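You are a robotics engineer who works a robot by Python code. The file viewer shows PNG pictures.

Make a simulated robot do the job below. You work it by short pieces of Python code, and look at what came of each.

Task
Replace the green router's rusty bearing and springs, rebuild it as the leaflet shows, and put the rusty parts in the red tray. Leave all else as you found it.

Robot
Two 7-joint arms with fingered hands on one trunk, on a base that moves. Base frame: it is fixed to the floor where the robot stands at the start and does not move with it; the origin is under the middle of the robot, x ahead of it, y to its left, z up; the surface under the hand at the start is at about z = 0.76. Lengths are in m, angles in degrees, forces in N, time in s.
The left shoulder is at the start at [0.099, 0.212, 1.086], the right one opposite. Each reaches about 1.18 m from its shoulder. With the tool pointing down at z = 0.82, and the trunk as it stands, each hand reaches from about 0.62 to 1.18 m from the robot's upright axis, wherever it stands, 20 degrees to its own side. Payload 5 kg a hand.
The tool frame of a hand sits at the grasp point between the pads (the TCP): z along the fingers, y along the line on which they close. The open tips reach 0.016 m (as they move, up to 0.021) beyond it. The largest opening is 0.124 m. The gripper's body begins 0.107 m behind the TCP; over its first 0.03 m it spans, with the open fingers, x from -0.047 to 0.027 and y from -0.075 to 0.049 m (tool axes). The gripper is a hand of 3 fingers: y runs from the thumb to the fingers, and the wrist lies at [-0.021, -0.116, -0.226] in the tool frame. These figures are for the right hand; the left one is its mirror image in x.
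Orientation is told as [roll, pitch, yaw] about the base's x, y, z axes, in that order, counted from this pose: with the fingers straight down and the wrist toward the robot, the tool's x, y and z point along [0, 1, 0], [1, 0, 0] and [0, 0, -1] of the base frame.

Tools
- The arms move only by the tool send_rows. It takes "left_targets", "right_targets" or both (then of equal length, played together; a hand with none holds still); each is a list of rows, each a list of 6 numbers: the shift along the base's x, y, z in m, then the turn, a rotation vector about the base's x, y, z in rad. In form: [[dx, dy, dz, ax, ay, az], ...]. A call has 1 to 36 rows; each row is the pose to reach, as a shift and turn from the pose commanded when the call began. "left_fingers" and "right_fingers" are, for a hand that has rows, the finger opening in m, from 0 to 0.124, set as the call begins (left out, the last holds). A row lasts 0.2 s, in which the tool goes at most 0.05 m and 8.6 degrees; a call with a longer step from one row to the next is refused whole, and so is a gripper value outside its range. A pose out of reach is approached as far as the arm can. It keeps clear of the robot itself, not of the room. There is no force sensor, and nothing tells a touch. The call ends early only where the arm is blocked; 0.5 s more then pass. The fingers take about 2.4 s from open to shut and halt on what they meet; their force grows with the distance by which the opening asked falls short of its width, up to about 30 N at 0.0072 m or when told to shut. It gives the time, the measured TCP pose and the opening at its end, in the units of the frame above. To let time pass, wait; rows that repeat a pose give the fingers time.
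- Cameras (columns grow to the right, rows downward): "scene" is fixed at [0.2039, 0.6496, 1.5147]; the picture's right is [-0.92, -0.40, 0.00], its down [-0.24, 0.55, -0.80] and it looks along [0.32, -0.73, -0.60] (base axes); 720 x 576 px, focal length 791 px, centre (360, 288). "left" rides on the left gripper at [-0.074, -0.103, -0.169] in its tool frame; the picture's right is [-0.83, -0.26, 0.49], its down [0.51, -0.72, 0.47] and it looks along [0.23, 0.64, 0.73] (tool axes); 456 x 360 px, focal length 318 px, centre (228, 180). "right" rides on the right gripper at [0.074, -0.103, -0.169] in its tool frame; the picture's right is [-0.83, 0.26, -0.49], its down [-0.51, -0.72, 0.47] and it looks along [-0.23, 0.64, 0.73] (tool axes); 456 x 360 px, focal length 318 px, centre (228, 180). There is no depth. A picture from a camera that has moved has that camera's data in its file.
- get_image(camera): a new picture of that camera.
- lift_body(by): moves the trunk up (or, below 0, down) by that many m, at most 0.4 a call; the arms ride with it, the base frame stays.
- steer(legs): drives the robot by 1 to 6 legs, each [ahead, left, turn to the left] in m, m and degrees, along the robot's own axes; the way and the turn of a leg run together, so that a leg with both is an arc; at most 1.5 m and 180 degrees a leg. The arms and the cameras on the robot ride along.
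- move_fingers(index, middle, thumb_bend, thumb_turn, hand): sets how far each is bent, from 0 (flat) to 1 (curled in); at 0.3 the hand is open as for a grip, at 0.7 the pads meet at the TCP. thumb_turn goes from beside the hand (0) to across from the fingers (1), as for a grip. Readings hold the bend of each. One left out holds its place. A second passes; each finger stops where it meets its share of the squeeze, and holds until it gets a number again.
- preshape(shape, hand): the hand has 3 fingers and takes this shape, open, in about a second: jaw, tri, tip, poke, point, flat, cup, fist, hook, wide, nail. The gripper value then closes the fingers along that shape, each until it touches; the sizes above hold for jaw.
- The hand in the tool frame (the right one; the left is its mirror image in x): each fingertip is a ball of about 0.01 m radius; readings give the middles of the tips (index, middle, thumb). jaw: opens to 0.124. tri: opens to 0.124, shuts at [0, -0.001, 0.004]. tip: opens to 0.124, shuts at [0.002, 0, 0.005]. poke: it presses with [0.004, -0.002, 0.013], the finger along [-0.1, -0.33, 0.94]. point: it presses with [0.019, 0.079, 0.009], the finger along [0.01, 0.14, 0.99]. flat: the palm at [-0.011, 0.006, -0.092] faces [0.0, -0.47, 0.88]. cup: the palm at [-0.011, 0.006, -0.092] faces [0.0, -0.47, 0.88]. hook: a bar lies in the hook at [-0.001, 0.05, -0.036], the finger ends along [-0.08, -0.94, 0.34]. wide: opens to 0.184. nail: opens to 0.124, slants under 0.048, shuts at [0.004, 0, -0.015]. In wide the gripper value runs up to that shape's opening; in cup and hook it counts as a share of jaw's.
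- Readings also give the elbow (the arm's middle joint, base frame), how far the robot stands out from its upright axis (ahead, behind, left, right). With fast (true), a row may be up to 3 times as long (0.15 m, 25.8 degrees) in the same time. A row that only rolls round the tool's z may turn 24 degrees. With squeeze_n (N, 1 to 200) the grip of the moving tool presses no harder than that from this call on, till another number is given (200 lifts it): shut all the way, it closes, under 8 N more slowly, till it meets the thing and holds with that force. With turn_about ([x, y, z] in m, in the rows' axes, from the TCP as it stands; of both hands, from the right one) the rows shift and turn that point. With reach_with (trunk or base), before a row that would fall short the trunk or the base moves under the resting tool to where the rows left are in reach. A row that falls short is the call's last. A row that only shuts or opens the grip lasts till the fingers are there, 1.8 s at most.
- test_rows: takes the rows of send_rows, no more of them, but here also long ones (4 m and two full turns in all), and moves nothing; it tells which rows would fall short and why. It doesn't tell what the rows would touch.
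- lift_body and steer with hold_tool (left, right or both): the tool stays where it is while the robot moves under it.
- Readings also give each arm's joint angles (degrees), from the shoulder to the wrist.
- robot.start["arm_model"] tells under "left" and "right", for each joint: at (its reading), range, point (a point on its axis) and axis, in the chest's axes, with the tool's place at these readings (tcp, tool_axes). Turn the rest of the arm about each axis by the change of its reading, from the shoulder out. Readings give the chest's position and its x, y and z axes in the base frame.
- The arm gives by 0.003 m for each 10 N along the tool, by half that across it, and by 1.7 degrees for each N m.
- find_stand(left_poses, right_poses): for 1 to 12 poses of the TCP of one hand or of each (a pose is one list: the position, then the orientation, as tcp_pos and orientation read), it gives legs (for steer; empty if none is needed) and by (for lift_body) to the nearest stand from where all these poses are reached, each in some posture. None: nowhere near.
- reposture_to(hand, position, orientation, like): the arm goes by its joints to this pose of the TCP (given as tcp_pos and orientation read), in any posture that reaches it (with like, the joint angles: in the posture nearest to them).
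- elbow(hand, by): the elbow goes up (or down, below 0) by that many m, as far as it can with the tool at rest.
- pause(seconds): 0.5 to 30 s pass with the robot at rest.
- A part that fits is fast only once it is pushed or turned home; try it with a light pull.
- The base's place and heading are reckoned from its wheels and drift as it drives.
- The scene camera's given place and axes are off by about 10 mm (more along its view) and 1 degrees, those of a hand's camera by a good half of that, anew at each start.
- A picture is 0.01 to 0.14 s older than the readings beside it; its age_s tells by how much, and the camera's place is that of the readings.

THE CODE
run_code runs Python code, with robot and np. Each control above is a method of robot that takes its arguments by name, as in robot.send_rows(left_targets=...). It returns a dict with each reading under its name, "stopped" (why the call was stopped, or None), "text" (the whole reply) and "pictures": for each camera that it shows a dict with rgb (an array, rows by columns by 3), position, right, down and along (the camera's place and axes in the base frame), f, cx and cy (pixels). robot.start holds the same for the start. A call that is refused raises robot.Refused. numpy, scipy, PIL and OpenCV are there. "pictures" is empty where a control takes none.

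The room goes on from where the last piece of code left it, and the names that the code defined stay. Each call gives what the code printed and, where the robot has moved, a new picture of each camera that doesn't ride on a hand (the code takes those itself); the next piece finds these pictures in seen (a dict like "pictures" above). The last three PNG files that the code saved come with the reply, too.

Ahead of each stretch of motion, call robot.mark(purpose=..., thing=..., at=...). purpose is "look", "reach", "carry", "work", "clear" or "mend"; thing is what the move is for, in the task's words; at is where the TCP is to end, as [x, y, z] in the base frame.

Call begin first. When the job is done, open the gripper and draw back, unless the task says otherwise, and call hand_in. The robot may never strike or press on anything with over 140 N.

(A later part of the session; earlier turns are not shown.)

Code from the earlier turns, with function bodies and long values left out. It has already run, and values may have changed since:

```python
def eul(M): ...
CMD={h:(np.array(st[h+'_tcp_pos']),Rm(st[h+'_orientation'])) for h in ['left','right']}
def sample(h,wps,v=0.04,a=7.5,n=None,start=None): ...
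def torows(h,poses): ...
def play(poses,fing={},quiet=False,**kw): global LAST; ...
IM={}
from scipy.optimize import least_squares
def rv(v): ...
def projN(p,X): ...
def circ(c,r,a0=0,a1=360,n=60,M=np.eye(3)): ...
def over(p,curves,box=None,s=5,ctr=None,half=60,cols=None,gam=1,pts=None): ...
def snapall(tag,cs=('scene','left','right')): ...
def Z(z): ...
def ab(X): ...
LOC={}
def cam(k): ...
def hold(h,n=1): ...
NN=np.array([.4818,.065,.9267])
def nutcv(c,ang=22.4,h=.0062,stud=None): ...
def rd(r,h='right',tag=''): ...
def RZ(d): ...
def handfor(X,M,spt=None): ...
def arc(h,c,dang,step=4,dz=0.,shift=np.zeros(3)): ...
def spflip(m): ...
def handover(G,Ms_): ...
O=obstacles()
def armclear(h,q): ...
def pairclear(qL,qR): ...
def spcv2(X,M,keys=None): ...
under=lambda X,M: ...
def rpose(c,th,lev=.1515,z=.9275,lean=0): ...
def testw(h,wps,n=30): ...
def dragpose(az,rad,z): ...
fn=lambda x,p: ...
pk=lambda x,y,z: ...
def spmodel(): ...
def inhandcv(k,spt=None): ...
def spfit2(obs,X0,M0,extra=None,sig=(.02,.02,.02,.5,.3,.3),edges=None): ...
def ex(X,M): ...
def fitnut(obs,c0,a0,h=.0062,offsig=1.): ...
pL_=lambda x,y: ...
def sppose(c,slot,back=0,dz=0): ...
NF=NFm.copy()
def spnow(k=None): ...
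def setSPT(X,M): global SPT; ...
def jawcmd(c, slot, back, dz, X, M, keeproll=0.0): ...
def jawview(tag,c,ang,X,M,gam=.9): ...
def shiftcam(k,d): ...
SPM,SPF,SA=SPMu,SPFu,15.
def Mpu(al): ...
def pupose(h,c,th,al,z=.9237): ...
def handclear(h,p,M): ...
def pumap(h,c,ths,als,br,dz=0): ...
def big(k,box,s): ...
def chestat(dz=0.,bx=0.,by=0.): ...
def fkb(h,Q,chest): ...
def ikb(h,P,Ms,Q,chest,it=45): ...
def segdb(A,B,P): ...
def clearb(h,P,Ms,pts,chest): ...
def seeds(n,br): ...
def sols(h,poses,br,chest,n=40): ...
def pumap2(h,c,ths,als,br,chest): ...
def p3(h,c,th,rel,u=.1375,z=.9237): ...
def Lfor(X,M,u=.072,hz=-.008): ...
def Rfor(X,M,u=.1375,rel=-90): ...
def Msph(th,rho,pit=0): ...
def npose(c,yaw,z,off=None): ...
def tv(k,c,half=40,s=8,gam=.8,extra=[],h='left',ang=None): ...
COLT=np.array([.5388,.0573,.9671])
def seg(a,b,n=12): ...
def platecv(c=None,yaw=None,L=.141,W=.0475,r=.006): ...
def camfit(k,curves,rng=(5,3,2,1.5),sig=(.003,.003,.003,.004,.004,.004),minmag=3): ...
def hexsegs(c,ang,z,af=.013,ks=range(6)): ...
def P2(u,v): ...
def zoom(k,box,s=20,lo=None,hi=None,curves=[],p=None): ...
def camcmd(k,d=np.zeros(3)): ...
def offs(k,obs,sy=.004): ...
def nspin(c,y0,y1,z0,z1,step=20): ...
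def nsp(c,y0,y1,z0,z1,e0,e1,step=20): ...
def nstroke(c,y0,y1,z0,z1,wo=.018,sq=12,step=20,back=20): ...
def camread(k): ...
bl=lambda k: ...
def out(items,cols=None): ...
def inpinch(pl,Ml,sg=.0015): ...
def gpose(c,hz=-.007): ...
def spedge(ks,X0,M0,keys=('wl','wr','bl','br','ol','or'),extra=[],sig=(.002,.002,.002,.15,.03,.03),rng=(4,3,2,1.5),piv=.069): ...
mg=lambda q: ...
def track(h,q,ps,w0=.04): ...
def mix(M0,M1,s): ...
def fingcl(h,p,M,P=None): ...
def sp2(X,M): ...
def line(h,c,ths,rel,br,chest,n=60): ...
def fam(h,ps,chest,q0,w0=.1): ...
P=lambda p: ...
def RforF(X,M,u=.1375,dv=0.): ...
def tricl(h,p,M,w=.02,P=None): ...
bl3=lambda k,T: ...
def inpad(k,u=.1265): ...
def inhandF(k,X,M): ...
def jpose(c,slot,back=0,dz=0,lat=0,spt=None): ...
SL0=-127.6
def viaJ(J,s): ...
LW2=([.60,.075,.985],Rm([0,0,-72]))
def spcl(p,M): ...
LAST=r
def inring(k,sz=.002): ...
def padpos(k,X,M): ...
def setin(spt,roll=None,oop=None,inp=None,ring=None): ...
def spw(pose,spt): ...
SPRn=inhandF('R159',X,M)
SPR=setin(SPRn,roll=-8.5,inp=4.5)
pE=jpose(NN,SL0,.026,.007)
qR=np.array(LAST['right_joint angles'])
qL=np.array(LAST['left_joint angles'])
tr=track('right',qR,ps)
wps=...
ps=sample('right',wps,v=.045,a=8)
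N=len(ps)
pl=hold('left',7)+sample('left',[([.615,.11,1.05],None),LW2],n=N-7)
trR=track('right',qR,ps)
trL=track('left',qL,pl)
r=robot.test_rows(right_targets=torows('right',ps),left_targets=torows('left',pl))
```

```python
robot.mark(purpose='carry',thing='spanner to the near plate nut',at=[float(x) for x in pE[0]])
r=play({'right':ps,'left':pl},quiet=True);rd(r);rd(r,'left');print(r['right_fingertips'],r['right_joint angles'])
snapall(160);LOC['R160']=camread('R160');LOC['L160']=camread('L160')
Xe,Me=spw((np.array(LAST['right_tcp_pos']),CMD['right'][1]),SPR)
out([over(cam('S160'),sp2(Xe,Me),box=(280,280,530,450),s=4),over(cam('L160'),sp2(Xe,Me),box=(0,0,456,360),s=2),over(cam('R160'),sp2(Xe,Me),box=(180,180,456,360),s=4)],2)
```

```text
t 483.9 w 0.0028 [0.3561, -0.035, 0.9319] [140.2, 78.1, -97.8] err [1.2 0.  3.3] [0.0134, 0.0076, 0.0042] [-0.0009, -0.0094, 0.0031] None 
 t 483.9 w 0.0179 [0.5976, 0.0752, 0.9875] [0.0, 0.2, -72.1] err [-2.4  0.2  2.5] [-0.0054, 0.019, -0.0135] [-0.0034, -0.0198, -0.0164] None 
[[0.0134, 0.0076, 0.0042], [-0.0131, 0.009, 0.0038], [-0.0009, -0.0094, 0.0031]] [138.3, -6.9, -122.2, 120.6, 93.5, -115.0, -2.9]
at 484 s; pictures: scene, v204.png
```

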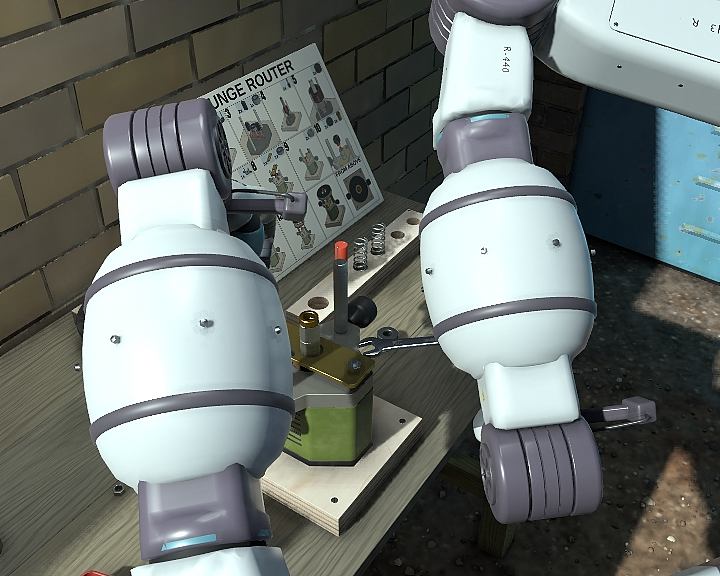

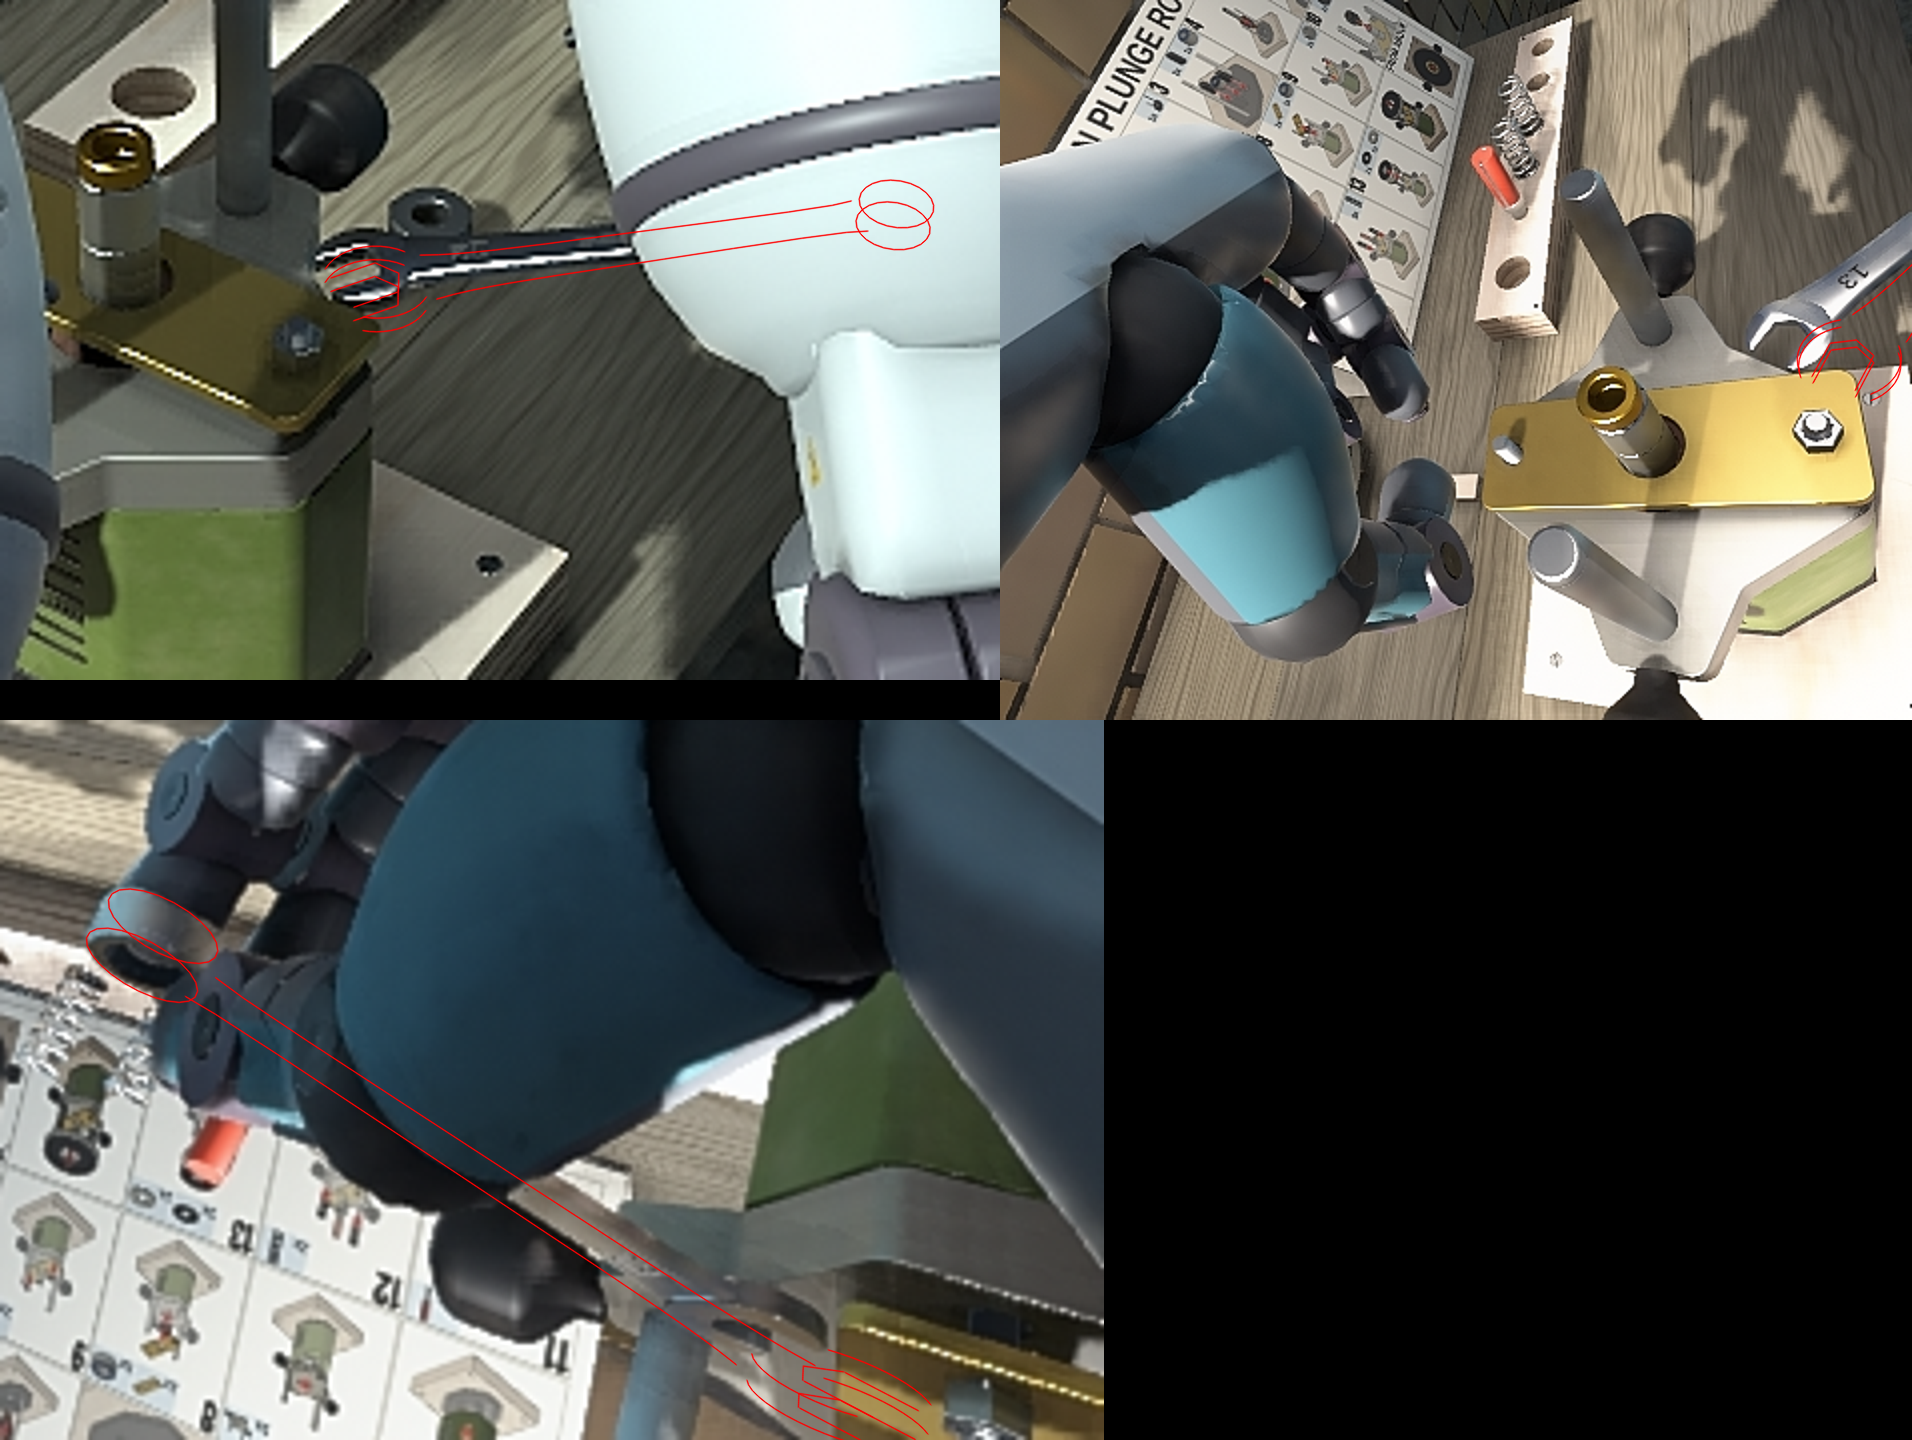

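```python
out([zoom('L160',(365,135,435,235),9),zoom('R160',(335,310,440,360),10),zoom('S160',(345,330,395,375),18),zoom('R160',(195,215,245,260),14)],2)
```

```text
at 484 s; pictures: v205.png
```

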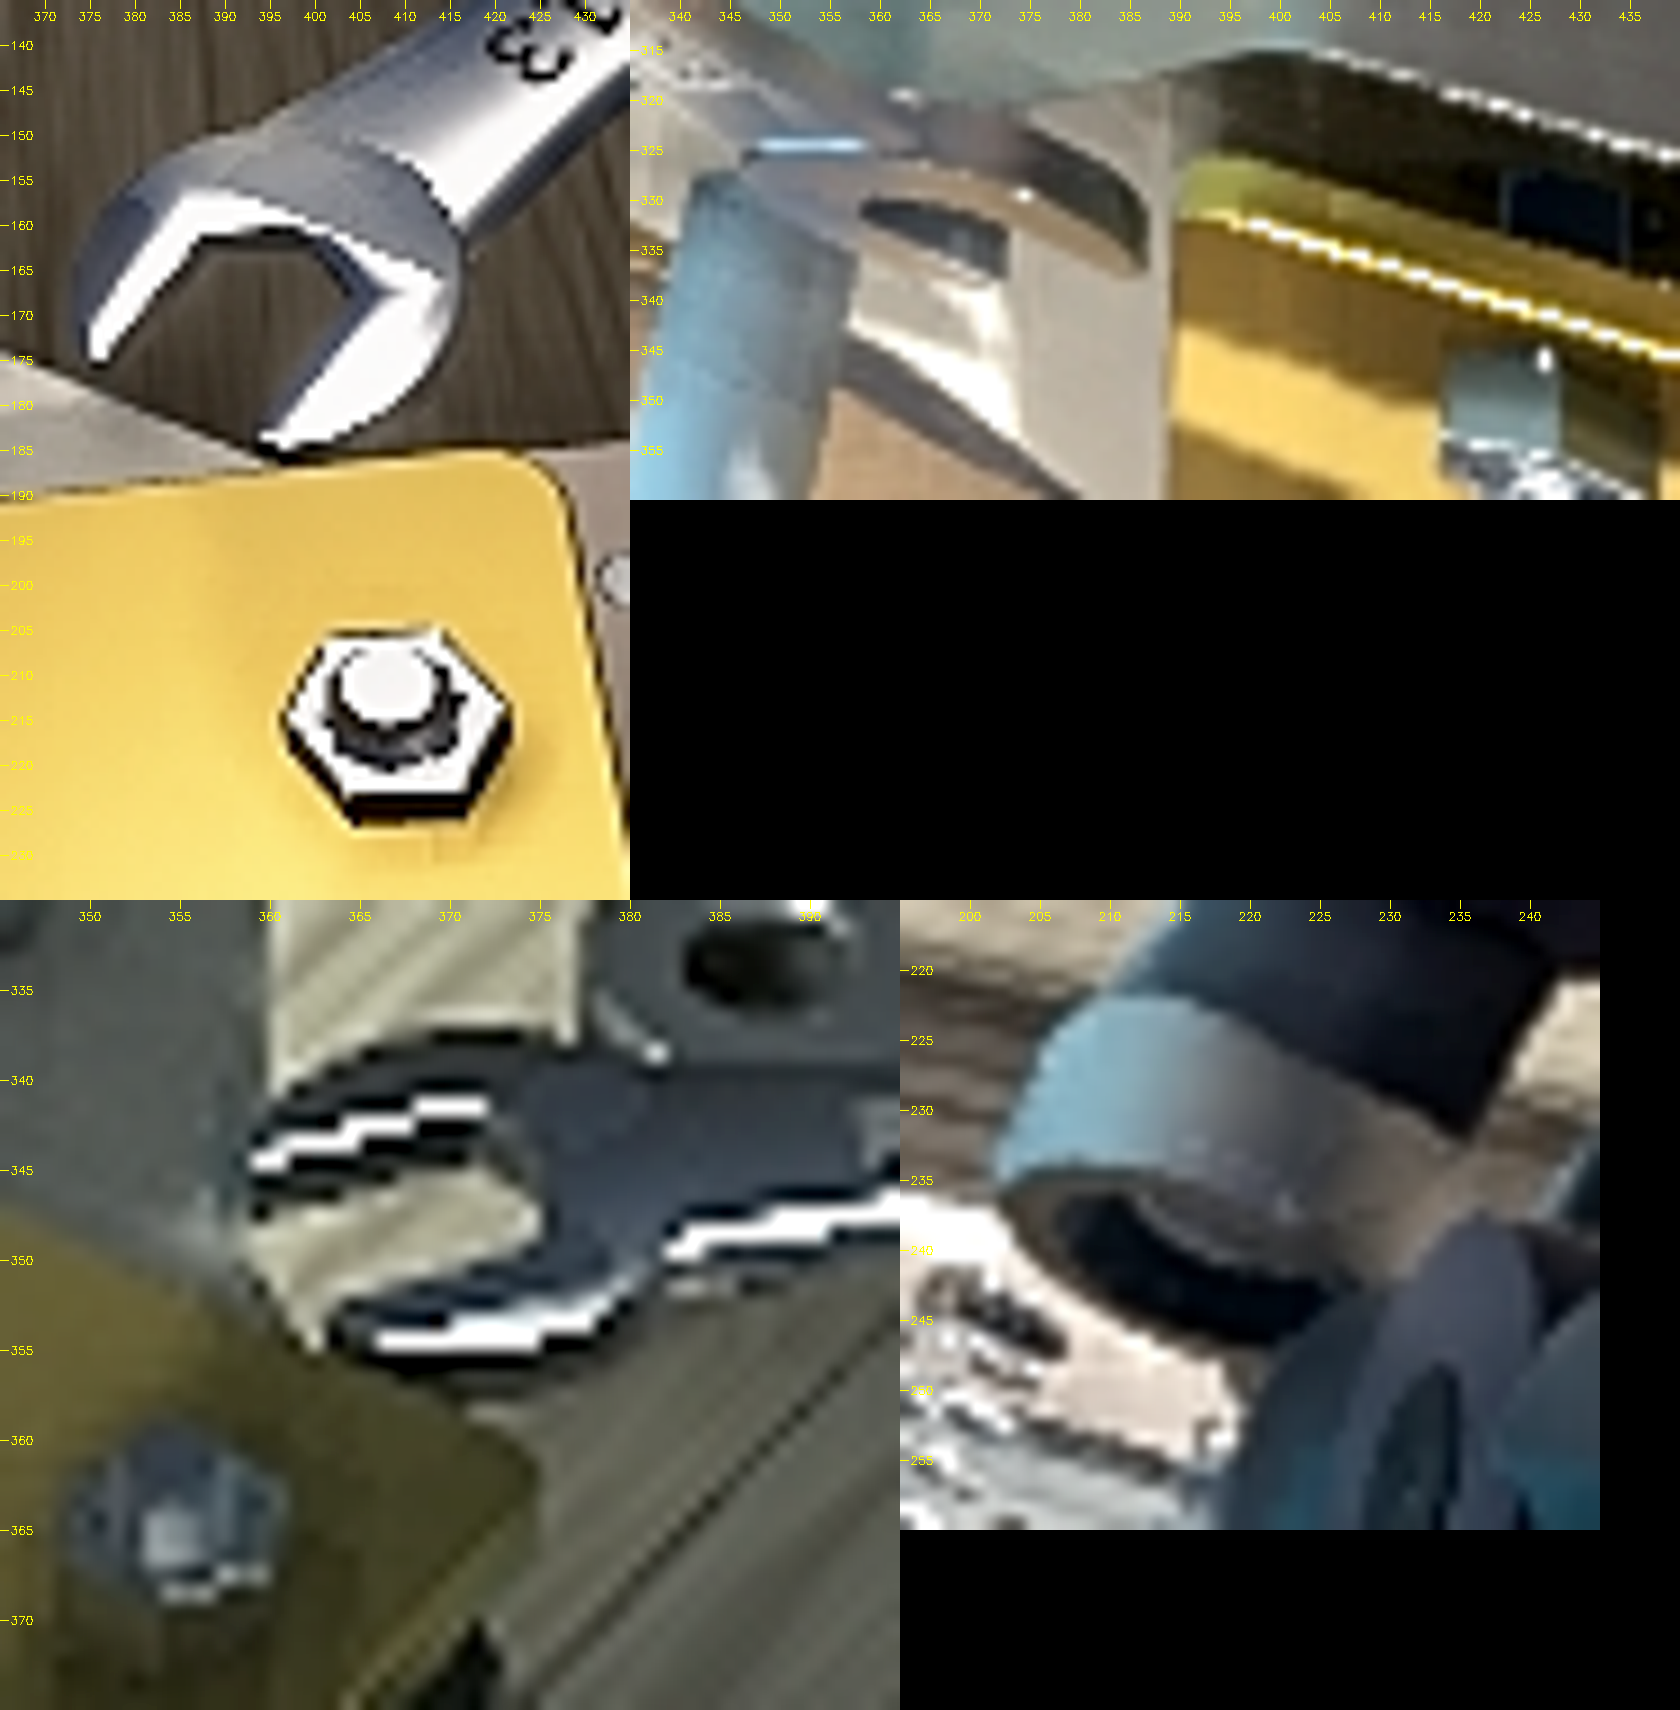

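```python
FST=np.r_[NF[:2],.9312];NST=np.r_[NN[:2],.9312]
print(projN(cam('L160'),NN),projN(cam('L160'),FST),projN(cam('L160'),COLT),projN(cam('S160'),NN),projN(cam('R160'),NN))
cv0=nutcv(NN,22.4,stud=.9312)+[platecv(),circ(FST,.003),circ(COLT,.0105)]
out([zoom('L160',(235,170,445,270),9,curves=cv0),np.concatenate([zoom('R160',(380,310,456,360),12,curves=cv0),zoom('S160',(335,340,385,390),12,curves=cv0)],1)],1)
```

```text
[408.4728 217.757 ] [250.7988 223.5032] [305.3861 201.0605] [353.1684 364.7601] [426.0681 357.3192]
at 484 s; pictures: v206.png
```

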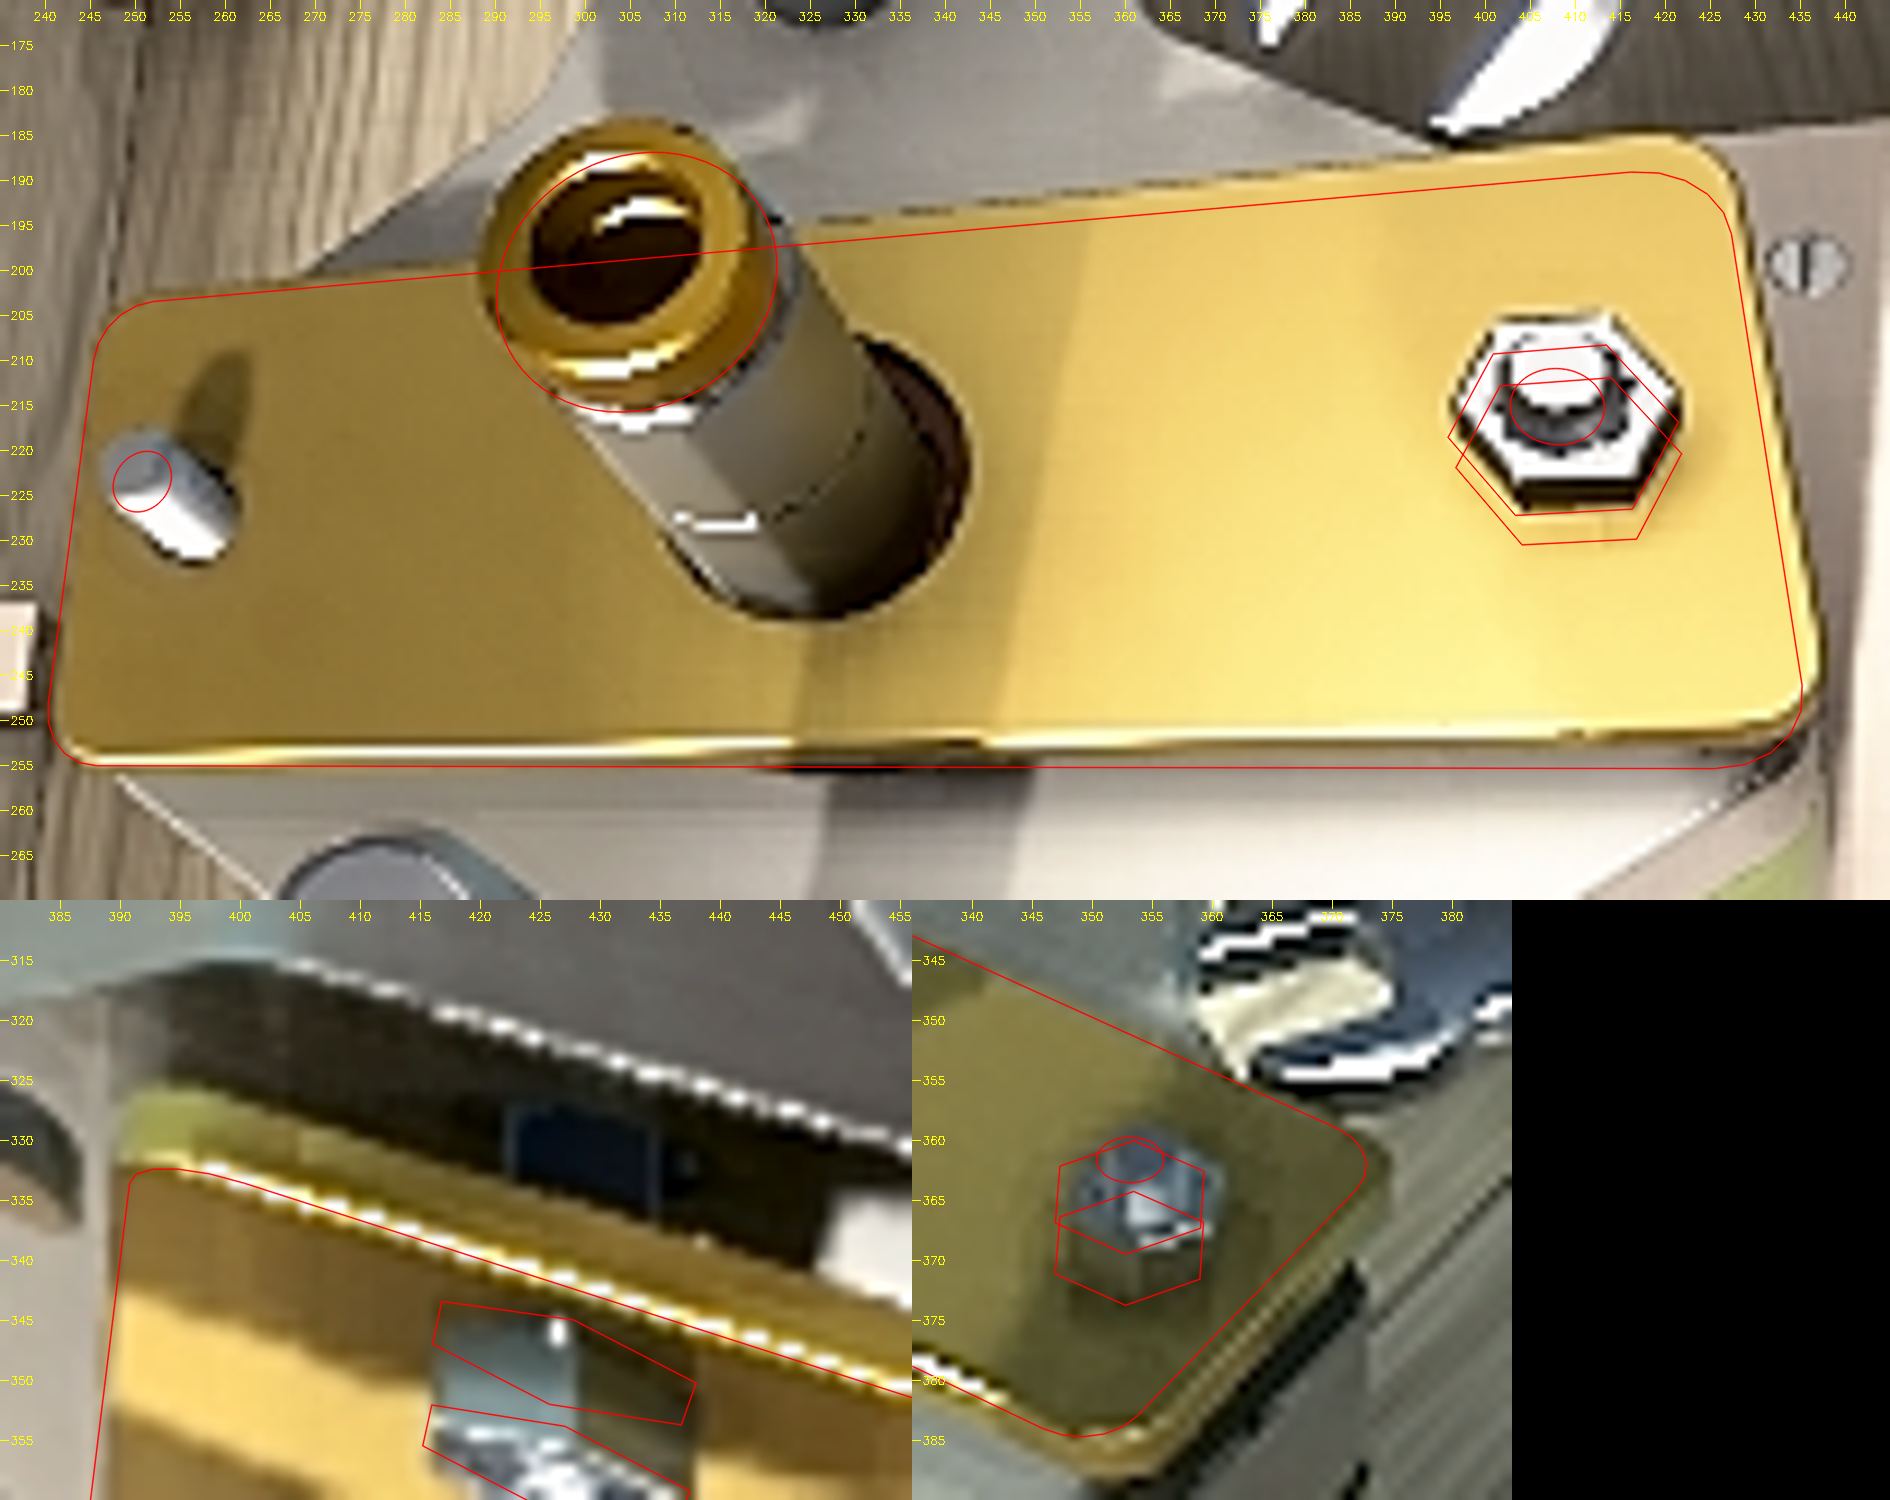

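```python
def tie(k,obs,sy=.005):
    p0=camread(k);piv=IM[k]['cmd'][0]
    def pc(x):
        Q=rv(x[3:]);q=dict(p0);q.update(position=piv+Q@(p0['position']-piv)+x[:3],right=Q@p0['right'],down=Q@p0['down'],along=Q@p0['along']);return q
    f=lambda x:np.r_[np.concatenate([(projN(pc(x),X)-d)/.4 for X,d in obs]),x[:3]/.001,x[3:]/sy]
    s=least_squares(f,np.zeros(6),x_scale=1e-3);print(k,'hand offset mm',(s.x[:3]*1e3).round(1),np.degrees(s.x[3:]).round(2),'res',s.fun[:-6].round(1));LOC[k]=pc(s.x);return s.x
tie('L160',[(NN,(408.9,214)),(FST,(250.5,222))]);tie('R160',[(NN,(426.5,357.3))])
so=np.array([1.2,-.7])
obs=[('L160','tl',376,175.6),('L160','tr',394.5,183.5),('L160','cl',387,161.3,1),('L160','cr',407.8,167.5,1),('L160','apex',398.5,159.5,1.5),
('R160','tr',386.3,337),('R160','trb',386.5,331.5,.8),('R160','tl',372.5,337.8),('R160','tlb',372.8,332.7,.8),('R160','ring',215.3,240.8),
('S160','tl',*(np.array([359,344.7])-so),.8),('S160','tr',*(np.array([363,352.8])-so),.8)]
X,M=spfit2(obs,Xe,Me,extra=inring('R160'));SPRn=inhandF('R160',X,M);padpos('R160',X,M)
out([zoom('L160',(365,135,435,235),9,curves=sp2(X,M)+cv0),zoom('R160',(335,310,440,360),10,curves=sp2(X,M)+cv0),zoom('S160',(345,330,395,375),18,curves=sp2(X,M)),zoom('R160',(195,215,245,260),14,curves=sp2(X,M))],2)
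```

```text
L160 hand offset mm [ 0.5  0.8 -1.2] [ 0.1  -0.22 -0.38] res [-0.4  0.7  0.6 -0.5]
R160 hand offset mm [ 0.  -0.2  0. ] [ 0.01 -0.01 -0.03] res [-0.  0.]
res [ 1.6 -0.1  0.8  0.2  1.3 -1.1 -2.5 -0.5  0.4  0.3 -2.4 -0.3 -1.2  0.3  1.3 -0.1  1.1  0.3  2.2  1.8  0.2 -0.3  0.6 -0.4 -0.3  2.5  2.2] sd [0.0002 0.0002 0.0002 0.0289 0.0034 0.0056]
X [0.4815 0.0243 0.9214] roll,pitch,yaw [   0.5   -5.1 -150.5]
R160 ring mid in tool [0.0111 0.003  0.0094] seat [-0.1382 -0.0022  0.016 ] rot [-9.   2.  -2.5]
tips in spanner frame (u,v,w from mid-plane) mm [[152.2, -4.4, -5.3], [125.8, -5.5, -7.8], [137.4, -8.6, 10.7]]
at 484 s; pictures: v207.png
```

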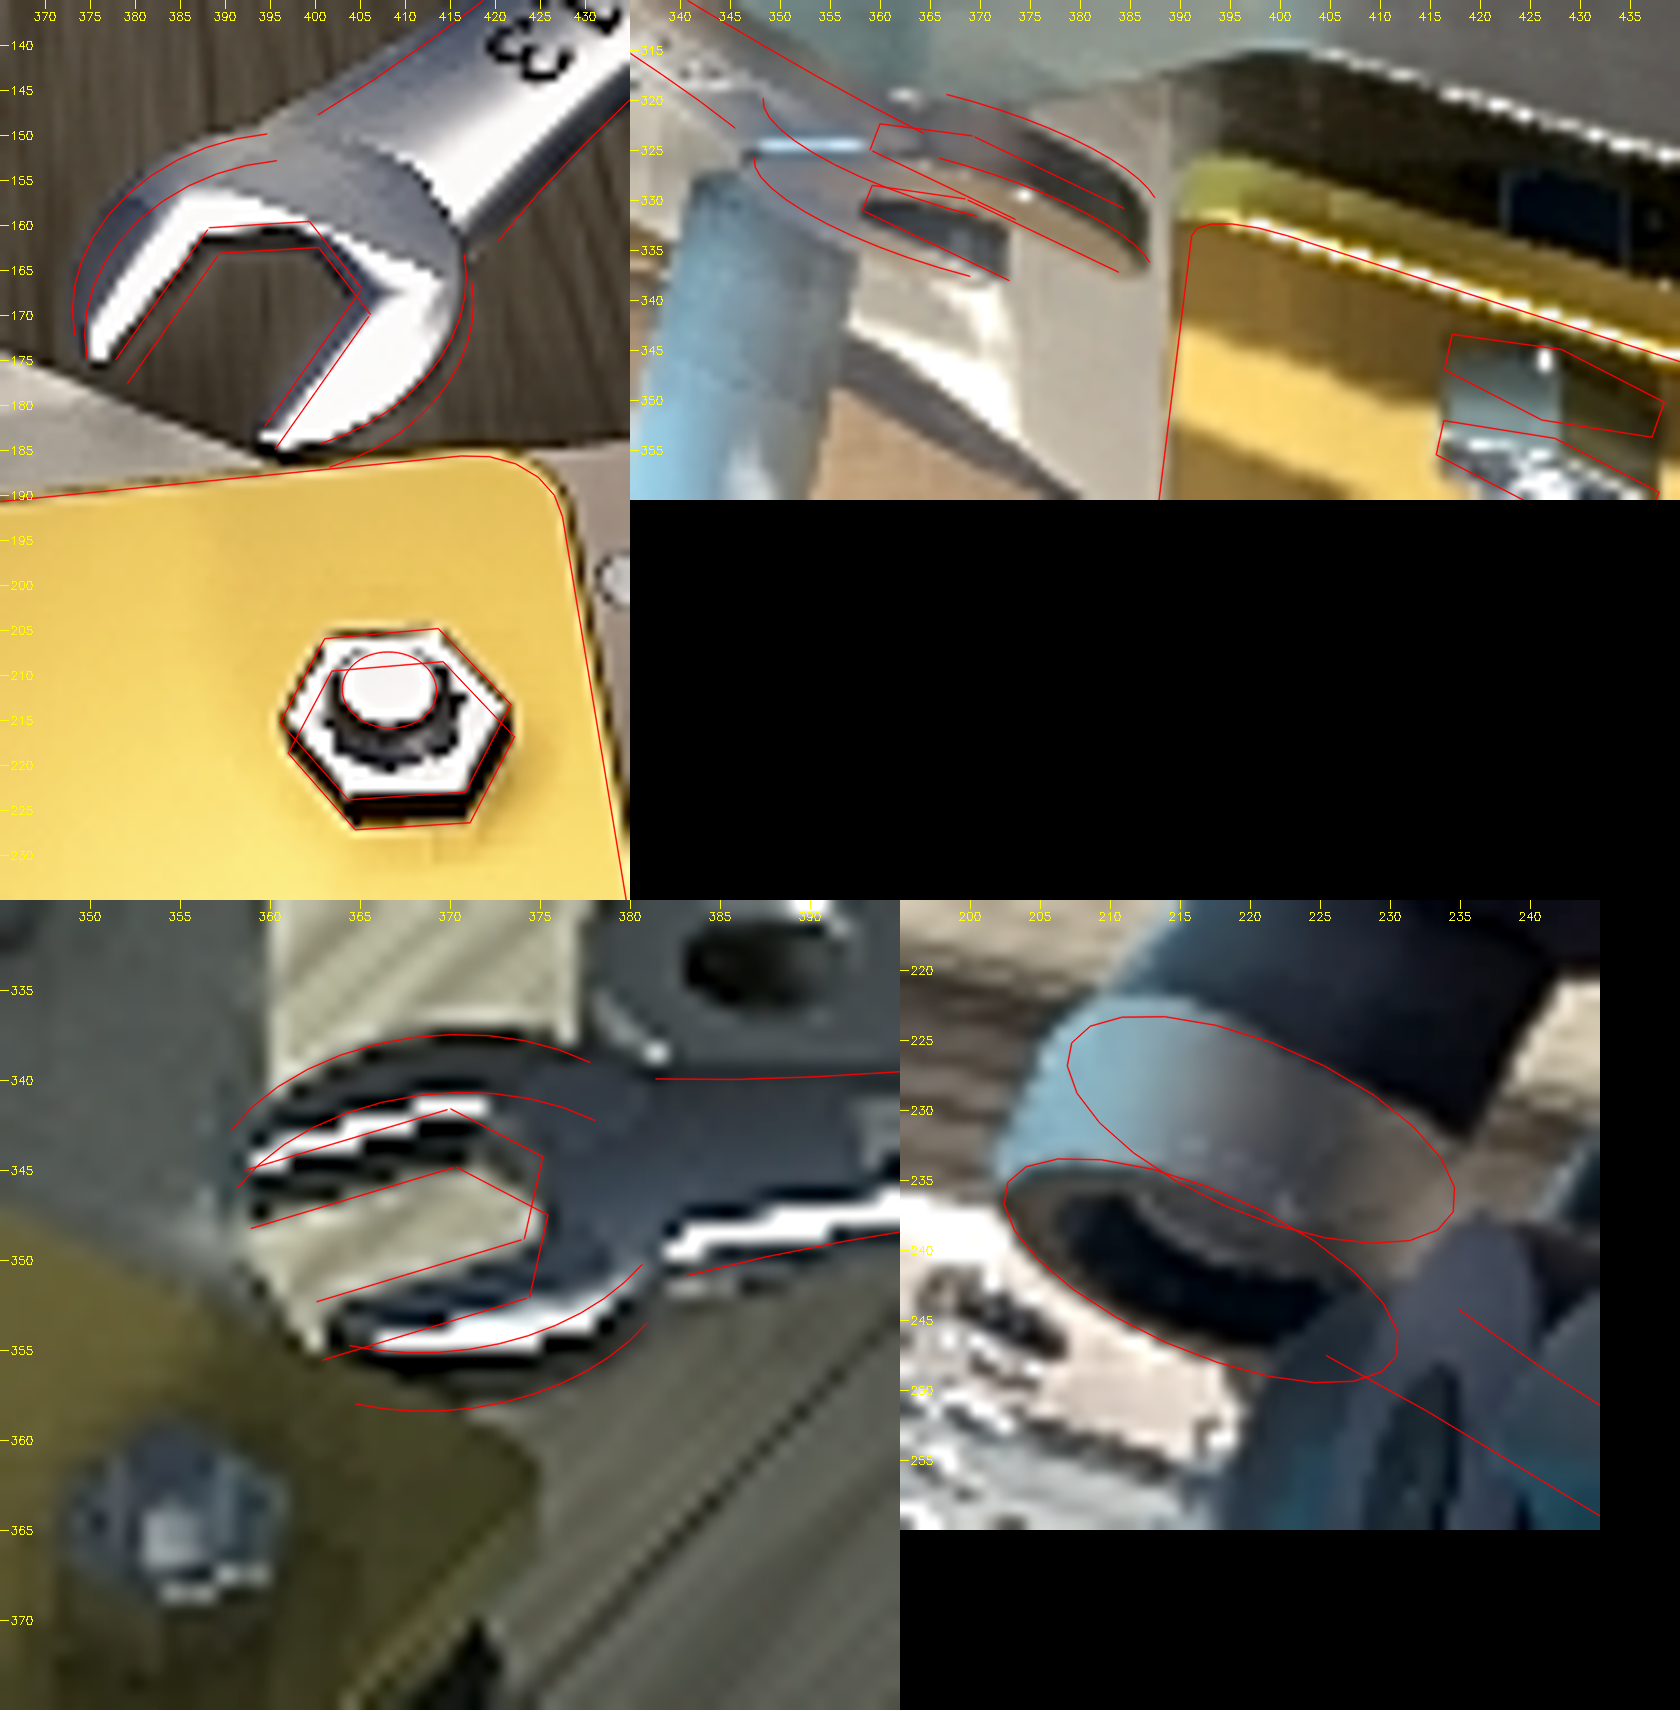

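```python
def relcmd(X,M,h='right'):
    p,Mc=CMD[h];return Mc.T@(X-p),Mc.T@M
SPC=relcmd(X,M)
pB=jpose(NN,SL0,.021,.002,spt=SPC)
Xa=X+Z(.009)+np.r_[-.003,0,0];Ma=mix(M,RZ(SL0-SA),.3);pA=handfor(Xa,Ma,SPC)
Xb2,Mb2=sppose(NN,SL0,.024,.005);pB2=handfor(Xb2,Mb2,SPC)
ps=[pA]+[(pA[0]*(1-s)+pB2[0]*s,mix(pA[1],pB2[1],s)) for s in(.5,1)]+[pB]
for p in ps: print(p[0].round(4),eul(p[1]).round(1),spw(p,SPC)[0].round(4))
arc=[jpose(NN,SL0+a,0,0,spt=SPC) for a in range(0,36,5)]
r=robot.test_rows(right_targets=torows('right',ps+arc));print(r['text'].split('fingertips at')[0][:500])
```

```text
[ 0.3544 -0.0403  0.9339] [146.5  79.2 -88.9] [0.4785 0.0243 0.9304]
[ 0.3521 -0.0352  0.9301] [155.   80.2 -77.9] [0.473  0.0353 0.9309]
[ 0.3498 -0.0302  0.9262] [165.1  80.8 -65.1] [0.4672 0.046  0.9314]
[ 0.3516 -0.0278  0.9232] [165.1  80.8 -65.1] [0.469  0.0484 0.9284]
every row is in reach
right
at 484 s; pictures: scene
```

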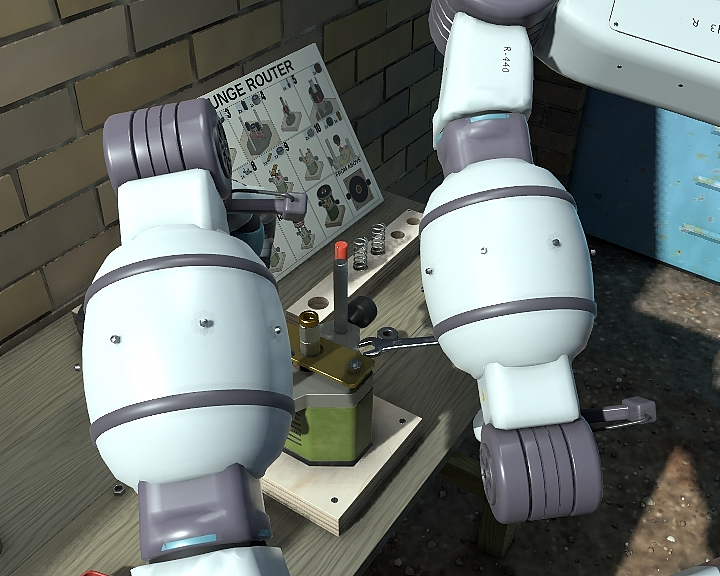

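```python
robot.mark(purpose='reach',thing='near plate nut with the spanner',at=[float(x) for x in pB[0]])
r=play({'right':ps},quiet=True);rd(r);print(r['right_fingertips'],r['right_joint angles'])
snapall(161);LOC['R161']=camread('R161');LOC['L161']=LOC['L160']|{'rgb':IM['L161']['rgb']}
Xe,Me=spw(CMD['right'],SPC)
out([zoom('L161',(385,145,456,240),10,curves=sp2(Xe,Me)+cv0),zoom('R161',(335,300,440,360),10,curves=sp2(Xe,Me)+cv0),zoom('S161',(345,340,395,385),18,curves=sp2(Xe,Me)),zoom('R161',(195,215,245,260),14,curves=sp2(Xe,Me))],2)
```

```text
t 485.1 w 0.0028 [0.352, -0.0284, 0.9262] [165.4, 80.8, -64.9] err [ 0.4 -0.6  3. ] [0.0134, 0.0076, 0.0042] [-0.0009, -0.0094, 0.0031] None 
[[0.0134, 0.0076, 0.0042], [-0.0131, 0.009, 0.0038], [-0.0009, -0.0094, 0.0031]] [137.5, -8.0, -122.4, 125.1, 85.4, -115.0, -0.3]
at 485 s; pictures: scene, v208.png
```

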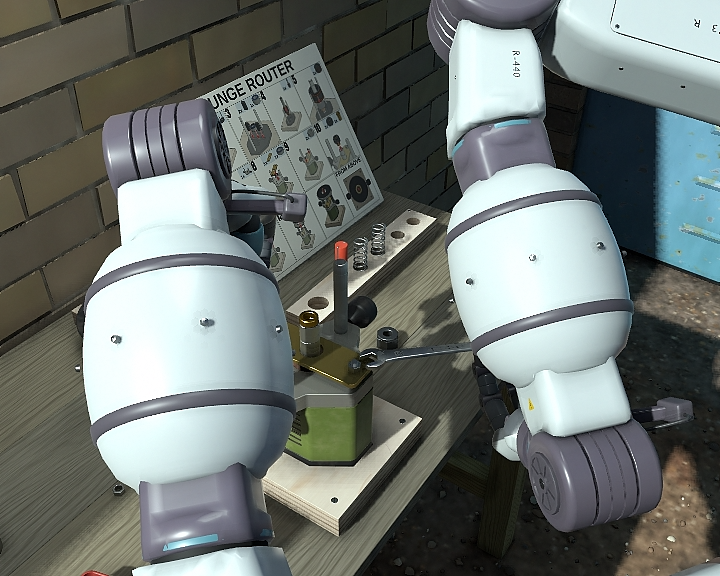

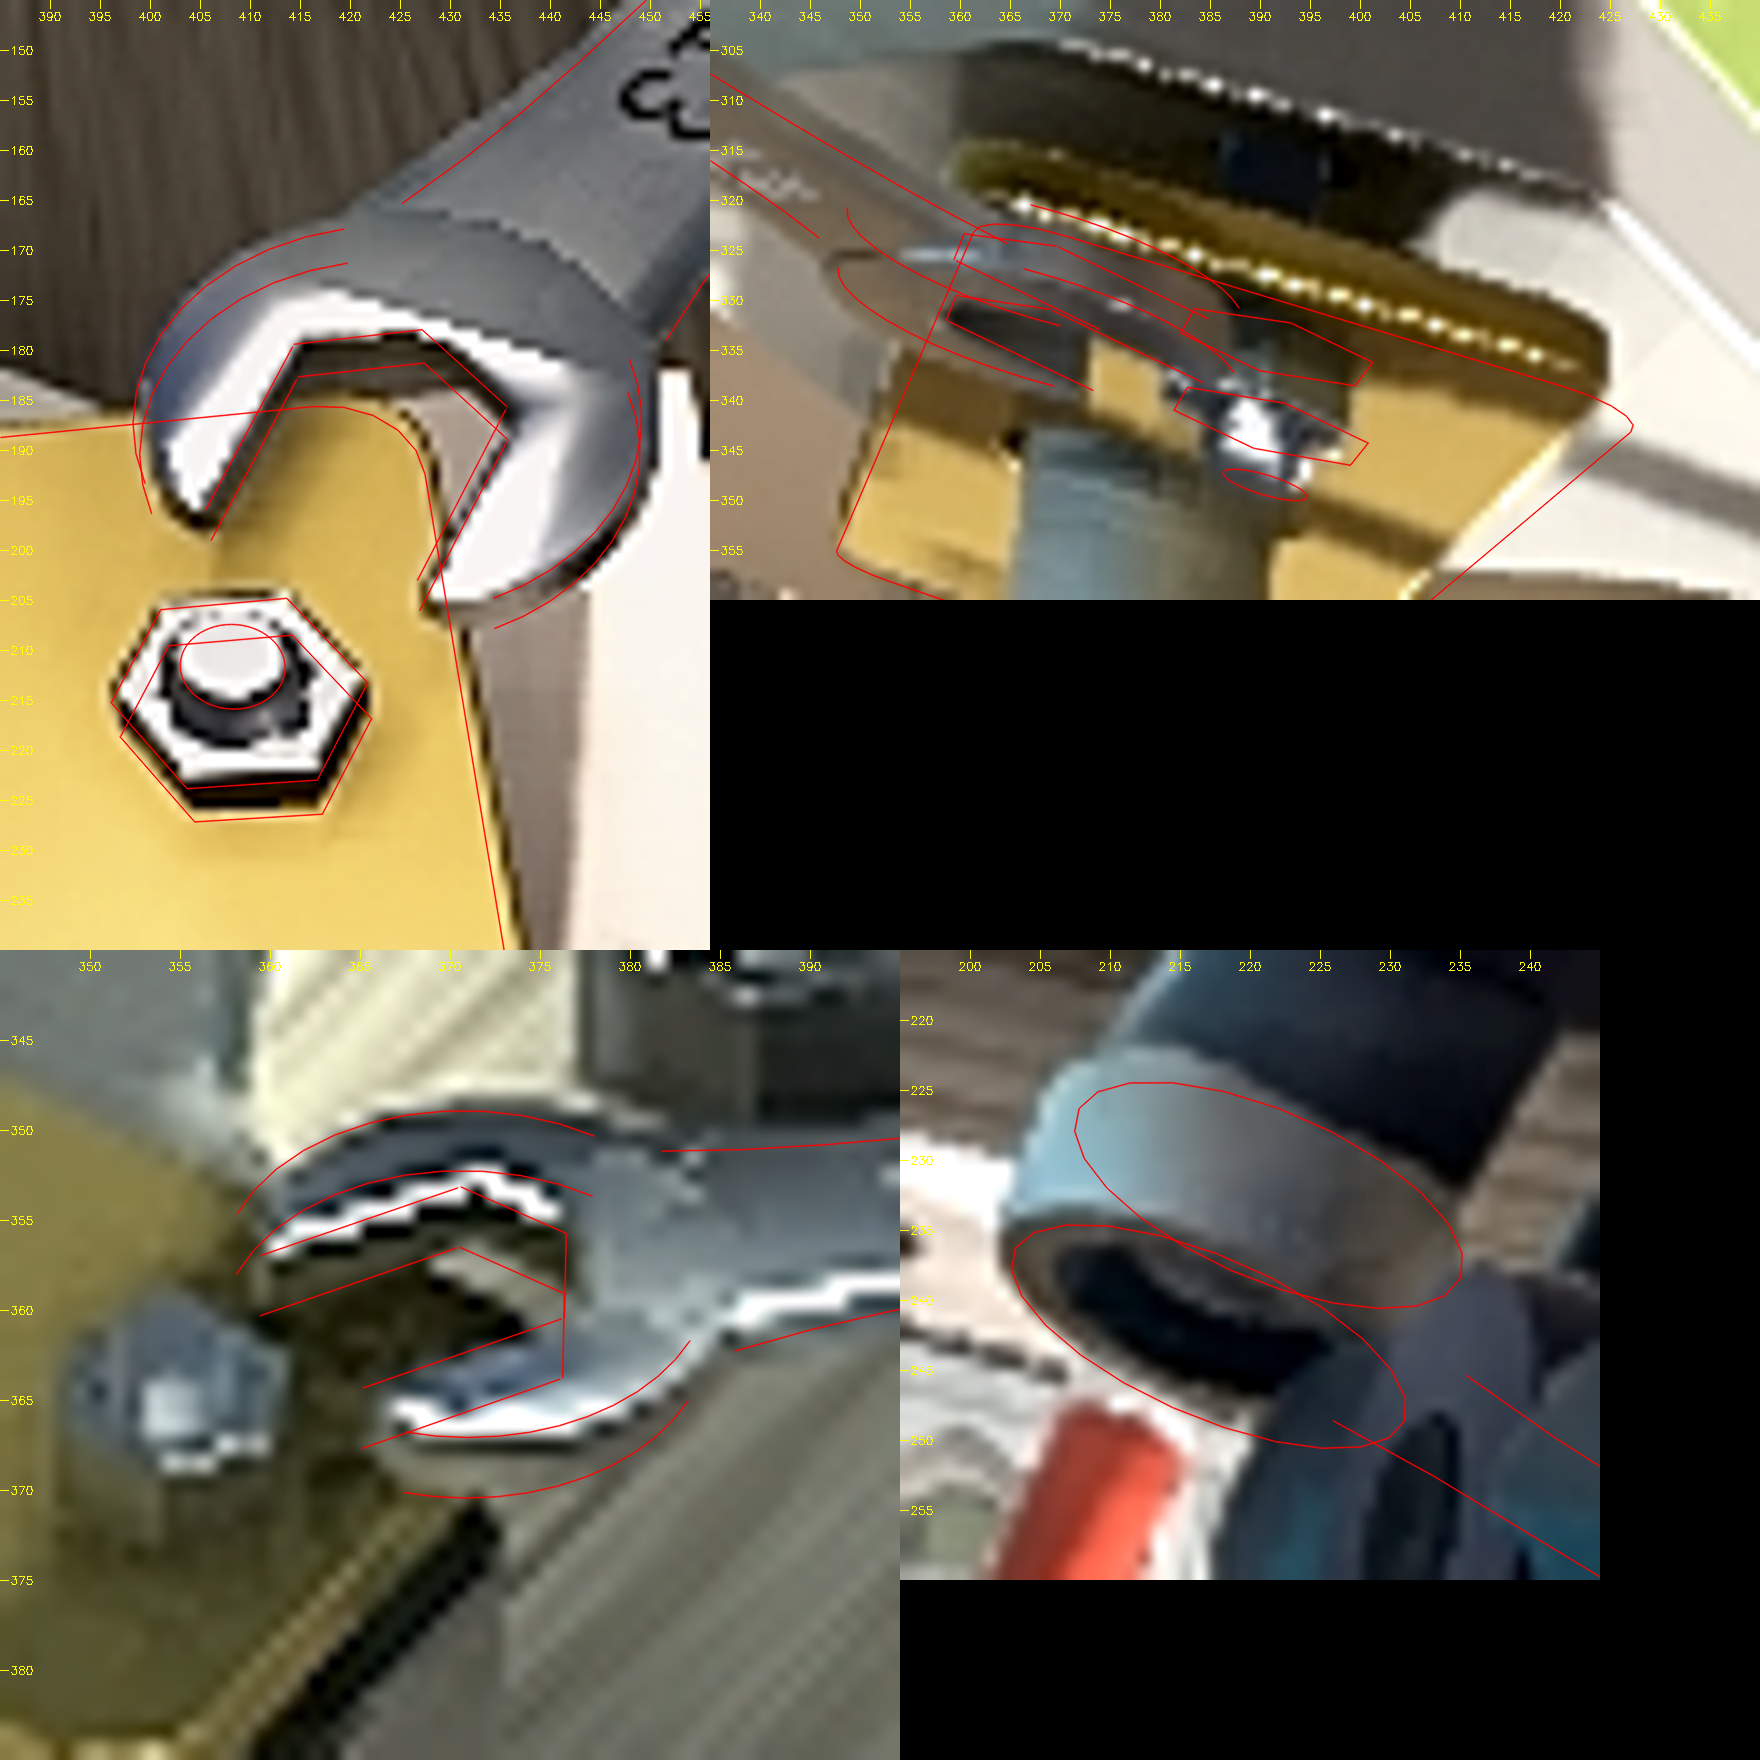

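```python
ps=[jpose(NN,SL0,b,dz,.0004,spt=SPC) for b,dz in((.015,.0005),(.009,0),(.004,0),(0,0))]
r=play({'right':ps},quiet=True);rd(r);print(r['right_fingertips'],r['right_joint angles'])
snapall(162);LOC['R162']=camread('R162');LOC['L162']=LOC['L160']|{'rgb':IM['L162']['rgb']}
Xe,Me=spw(CMD['right'],SPC)
out([zoom('L162',(375,165,456,245),10,curves=sp2(Xe,Me)),zoom('R162',(335,300,440,360),10),zoom('S162',(335,345,385,385),18,curves=sp2(Xe,Me)),zoom('R162',(195,215,245,260),14,curves=sp2(Xe,Me))],2)
```

```text
t 486.2 w 0.0028 [0.3652, -0.0116, 0.9258] [165.0, 80.8, -65.3] err [ 0.4 -0.2  4.6] [0.0134, 0.0076, 0.0042] [-0.0009, -0.0094, 0.0031] None 
[[0.0134, 0.0076, 0.0042], [-0.0131, 0.009, 0.0038], [-0.0009, -0.0094, 0.0031]] [137.4, -8.9, -122.0, 122.2, 85.1, -115.0, -2.6]
at 486 s; pictures: scene, v209.png
```

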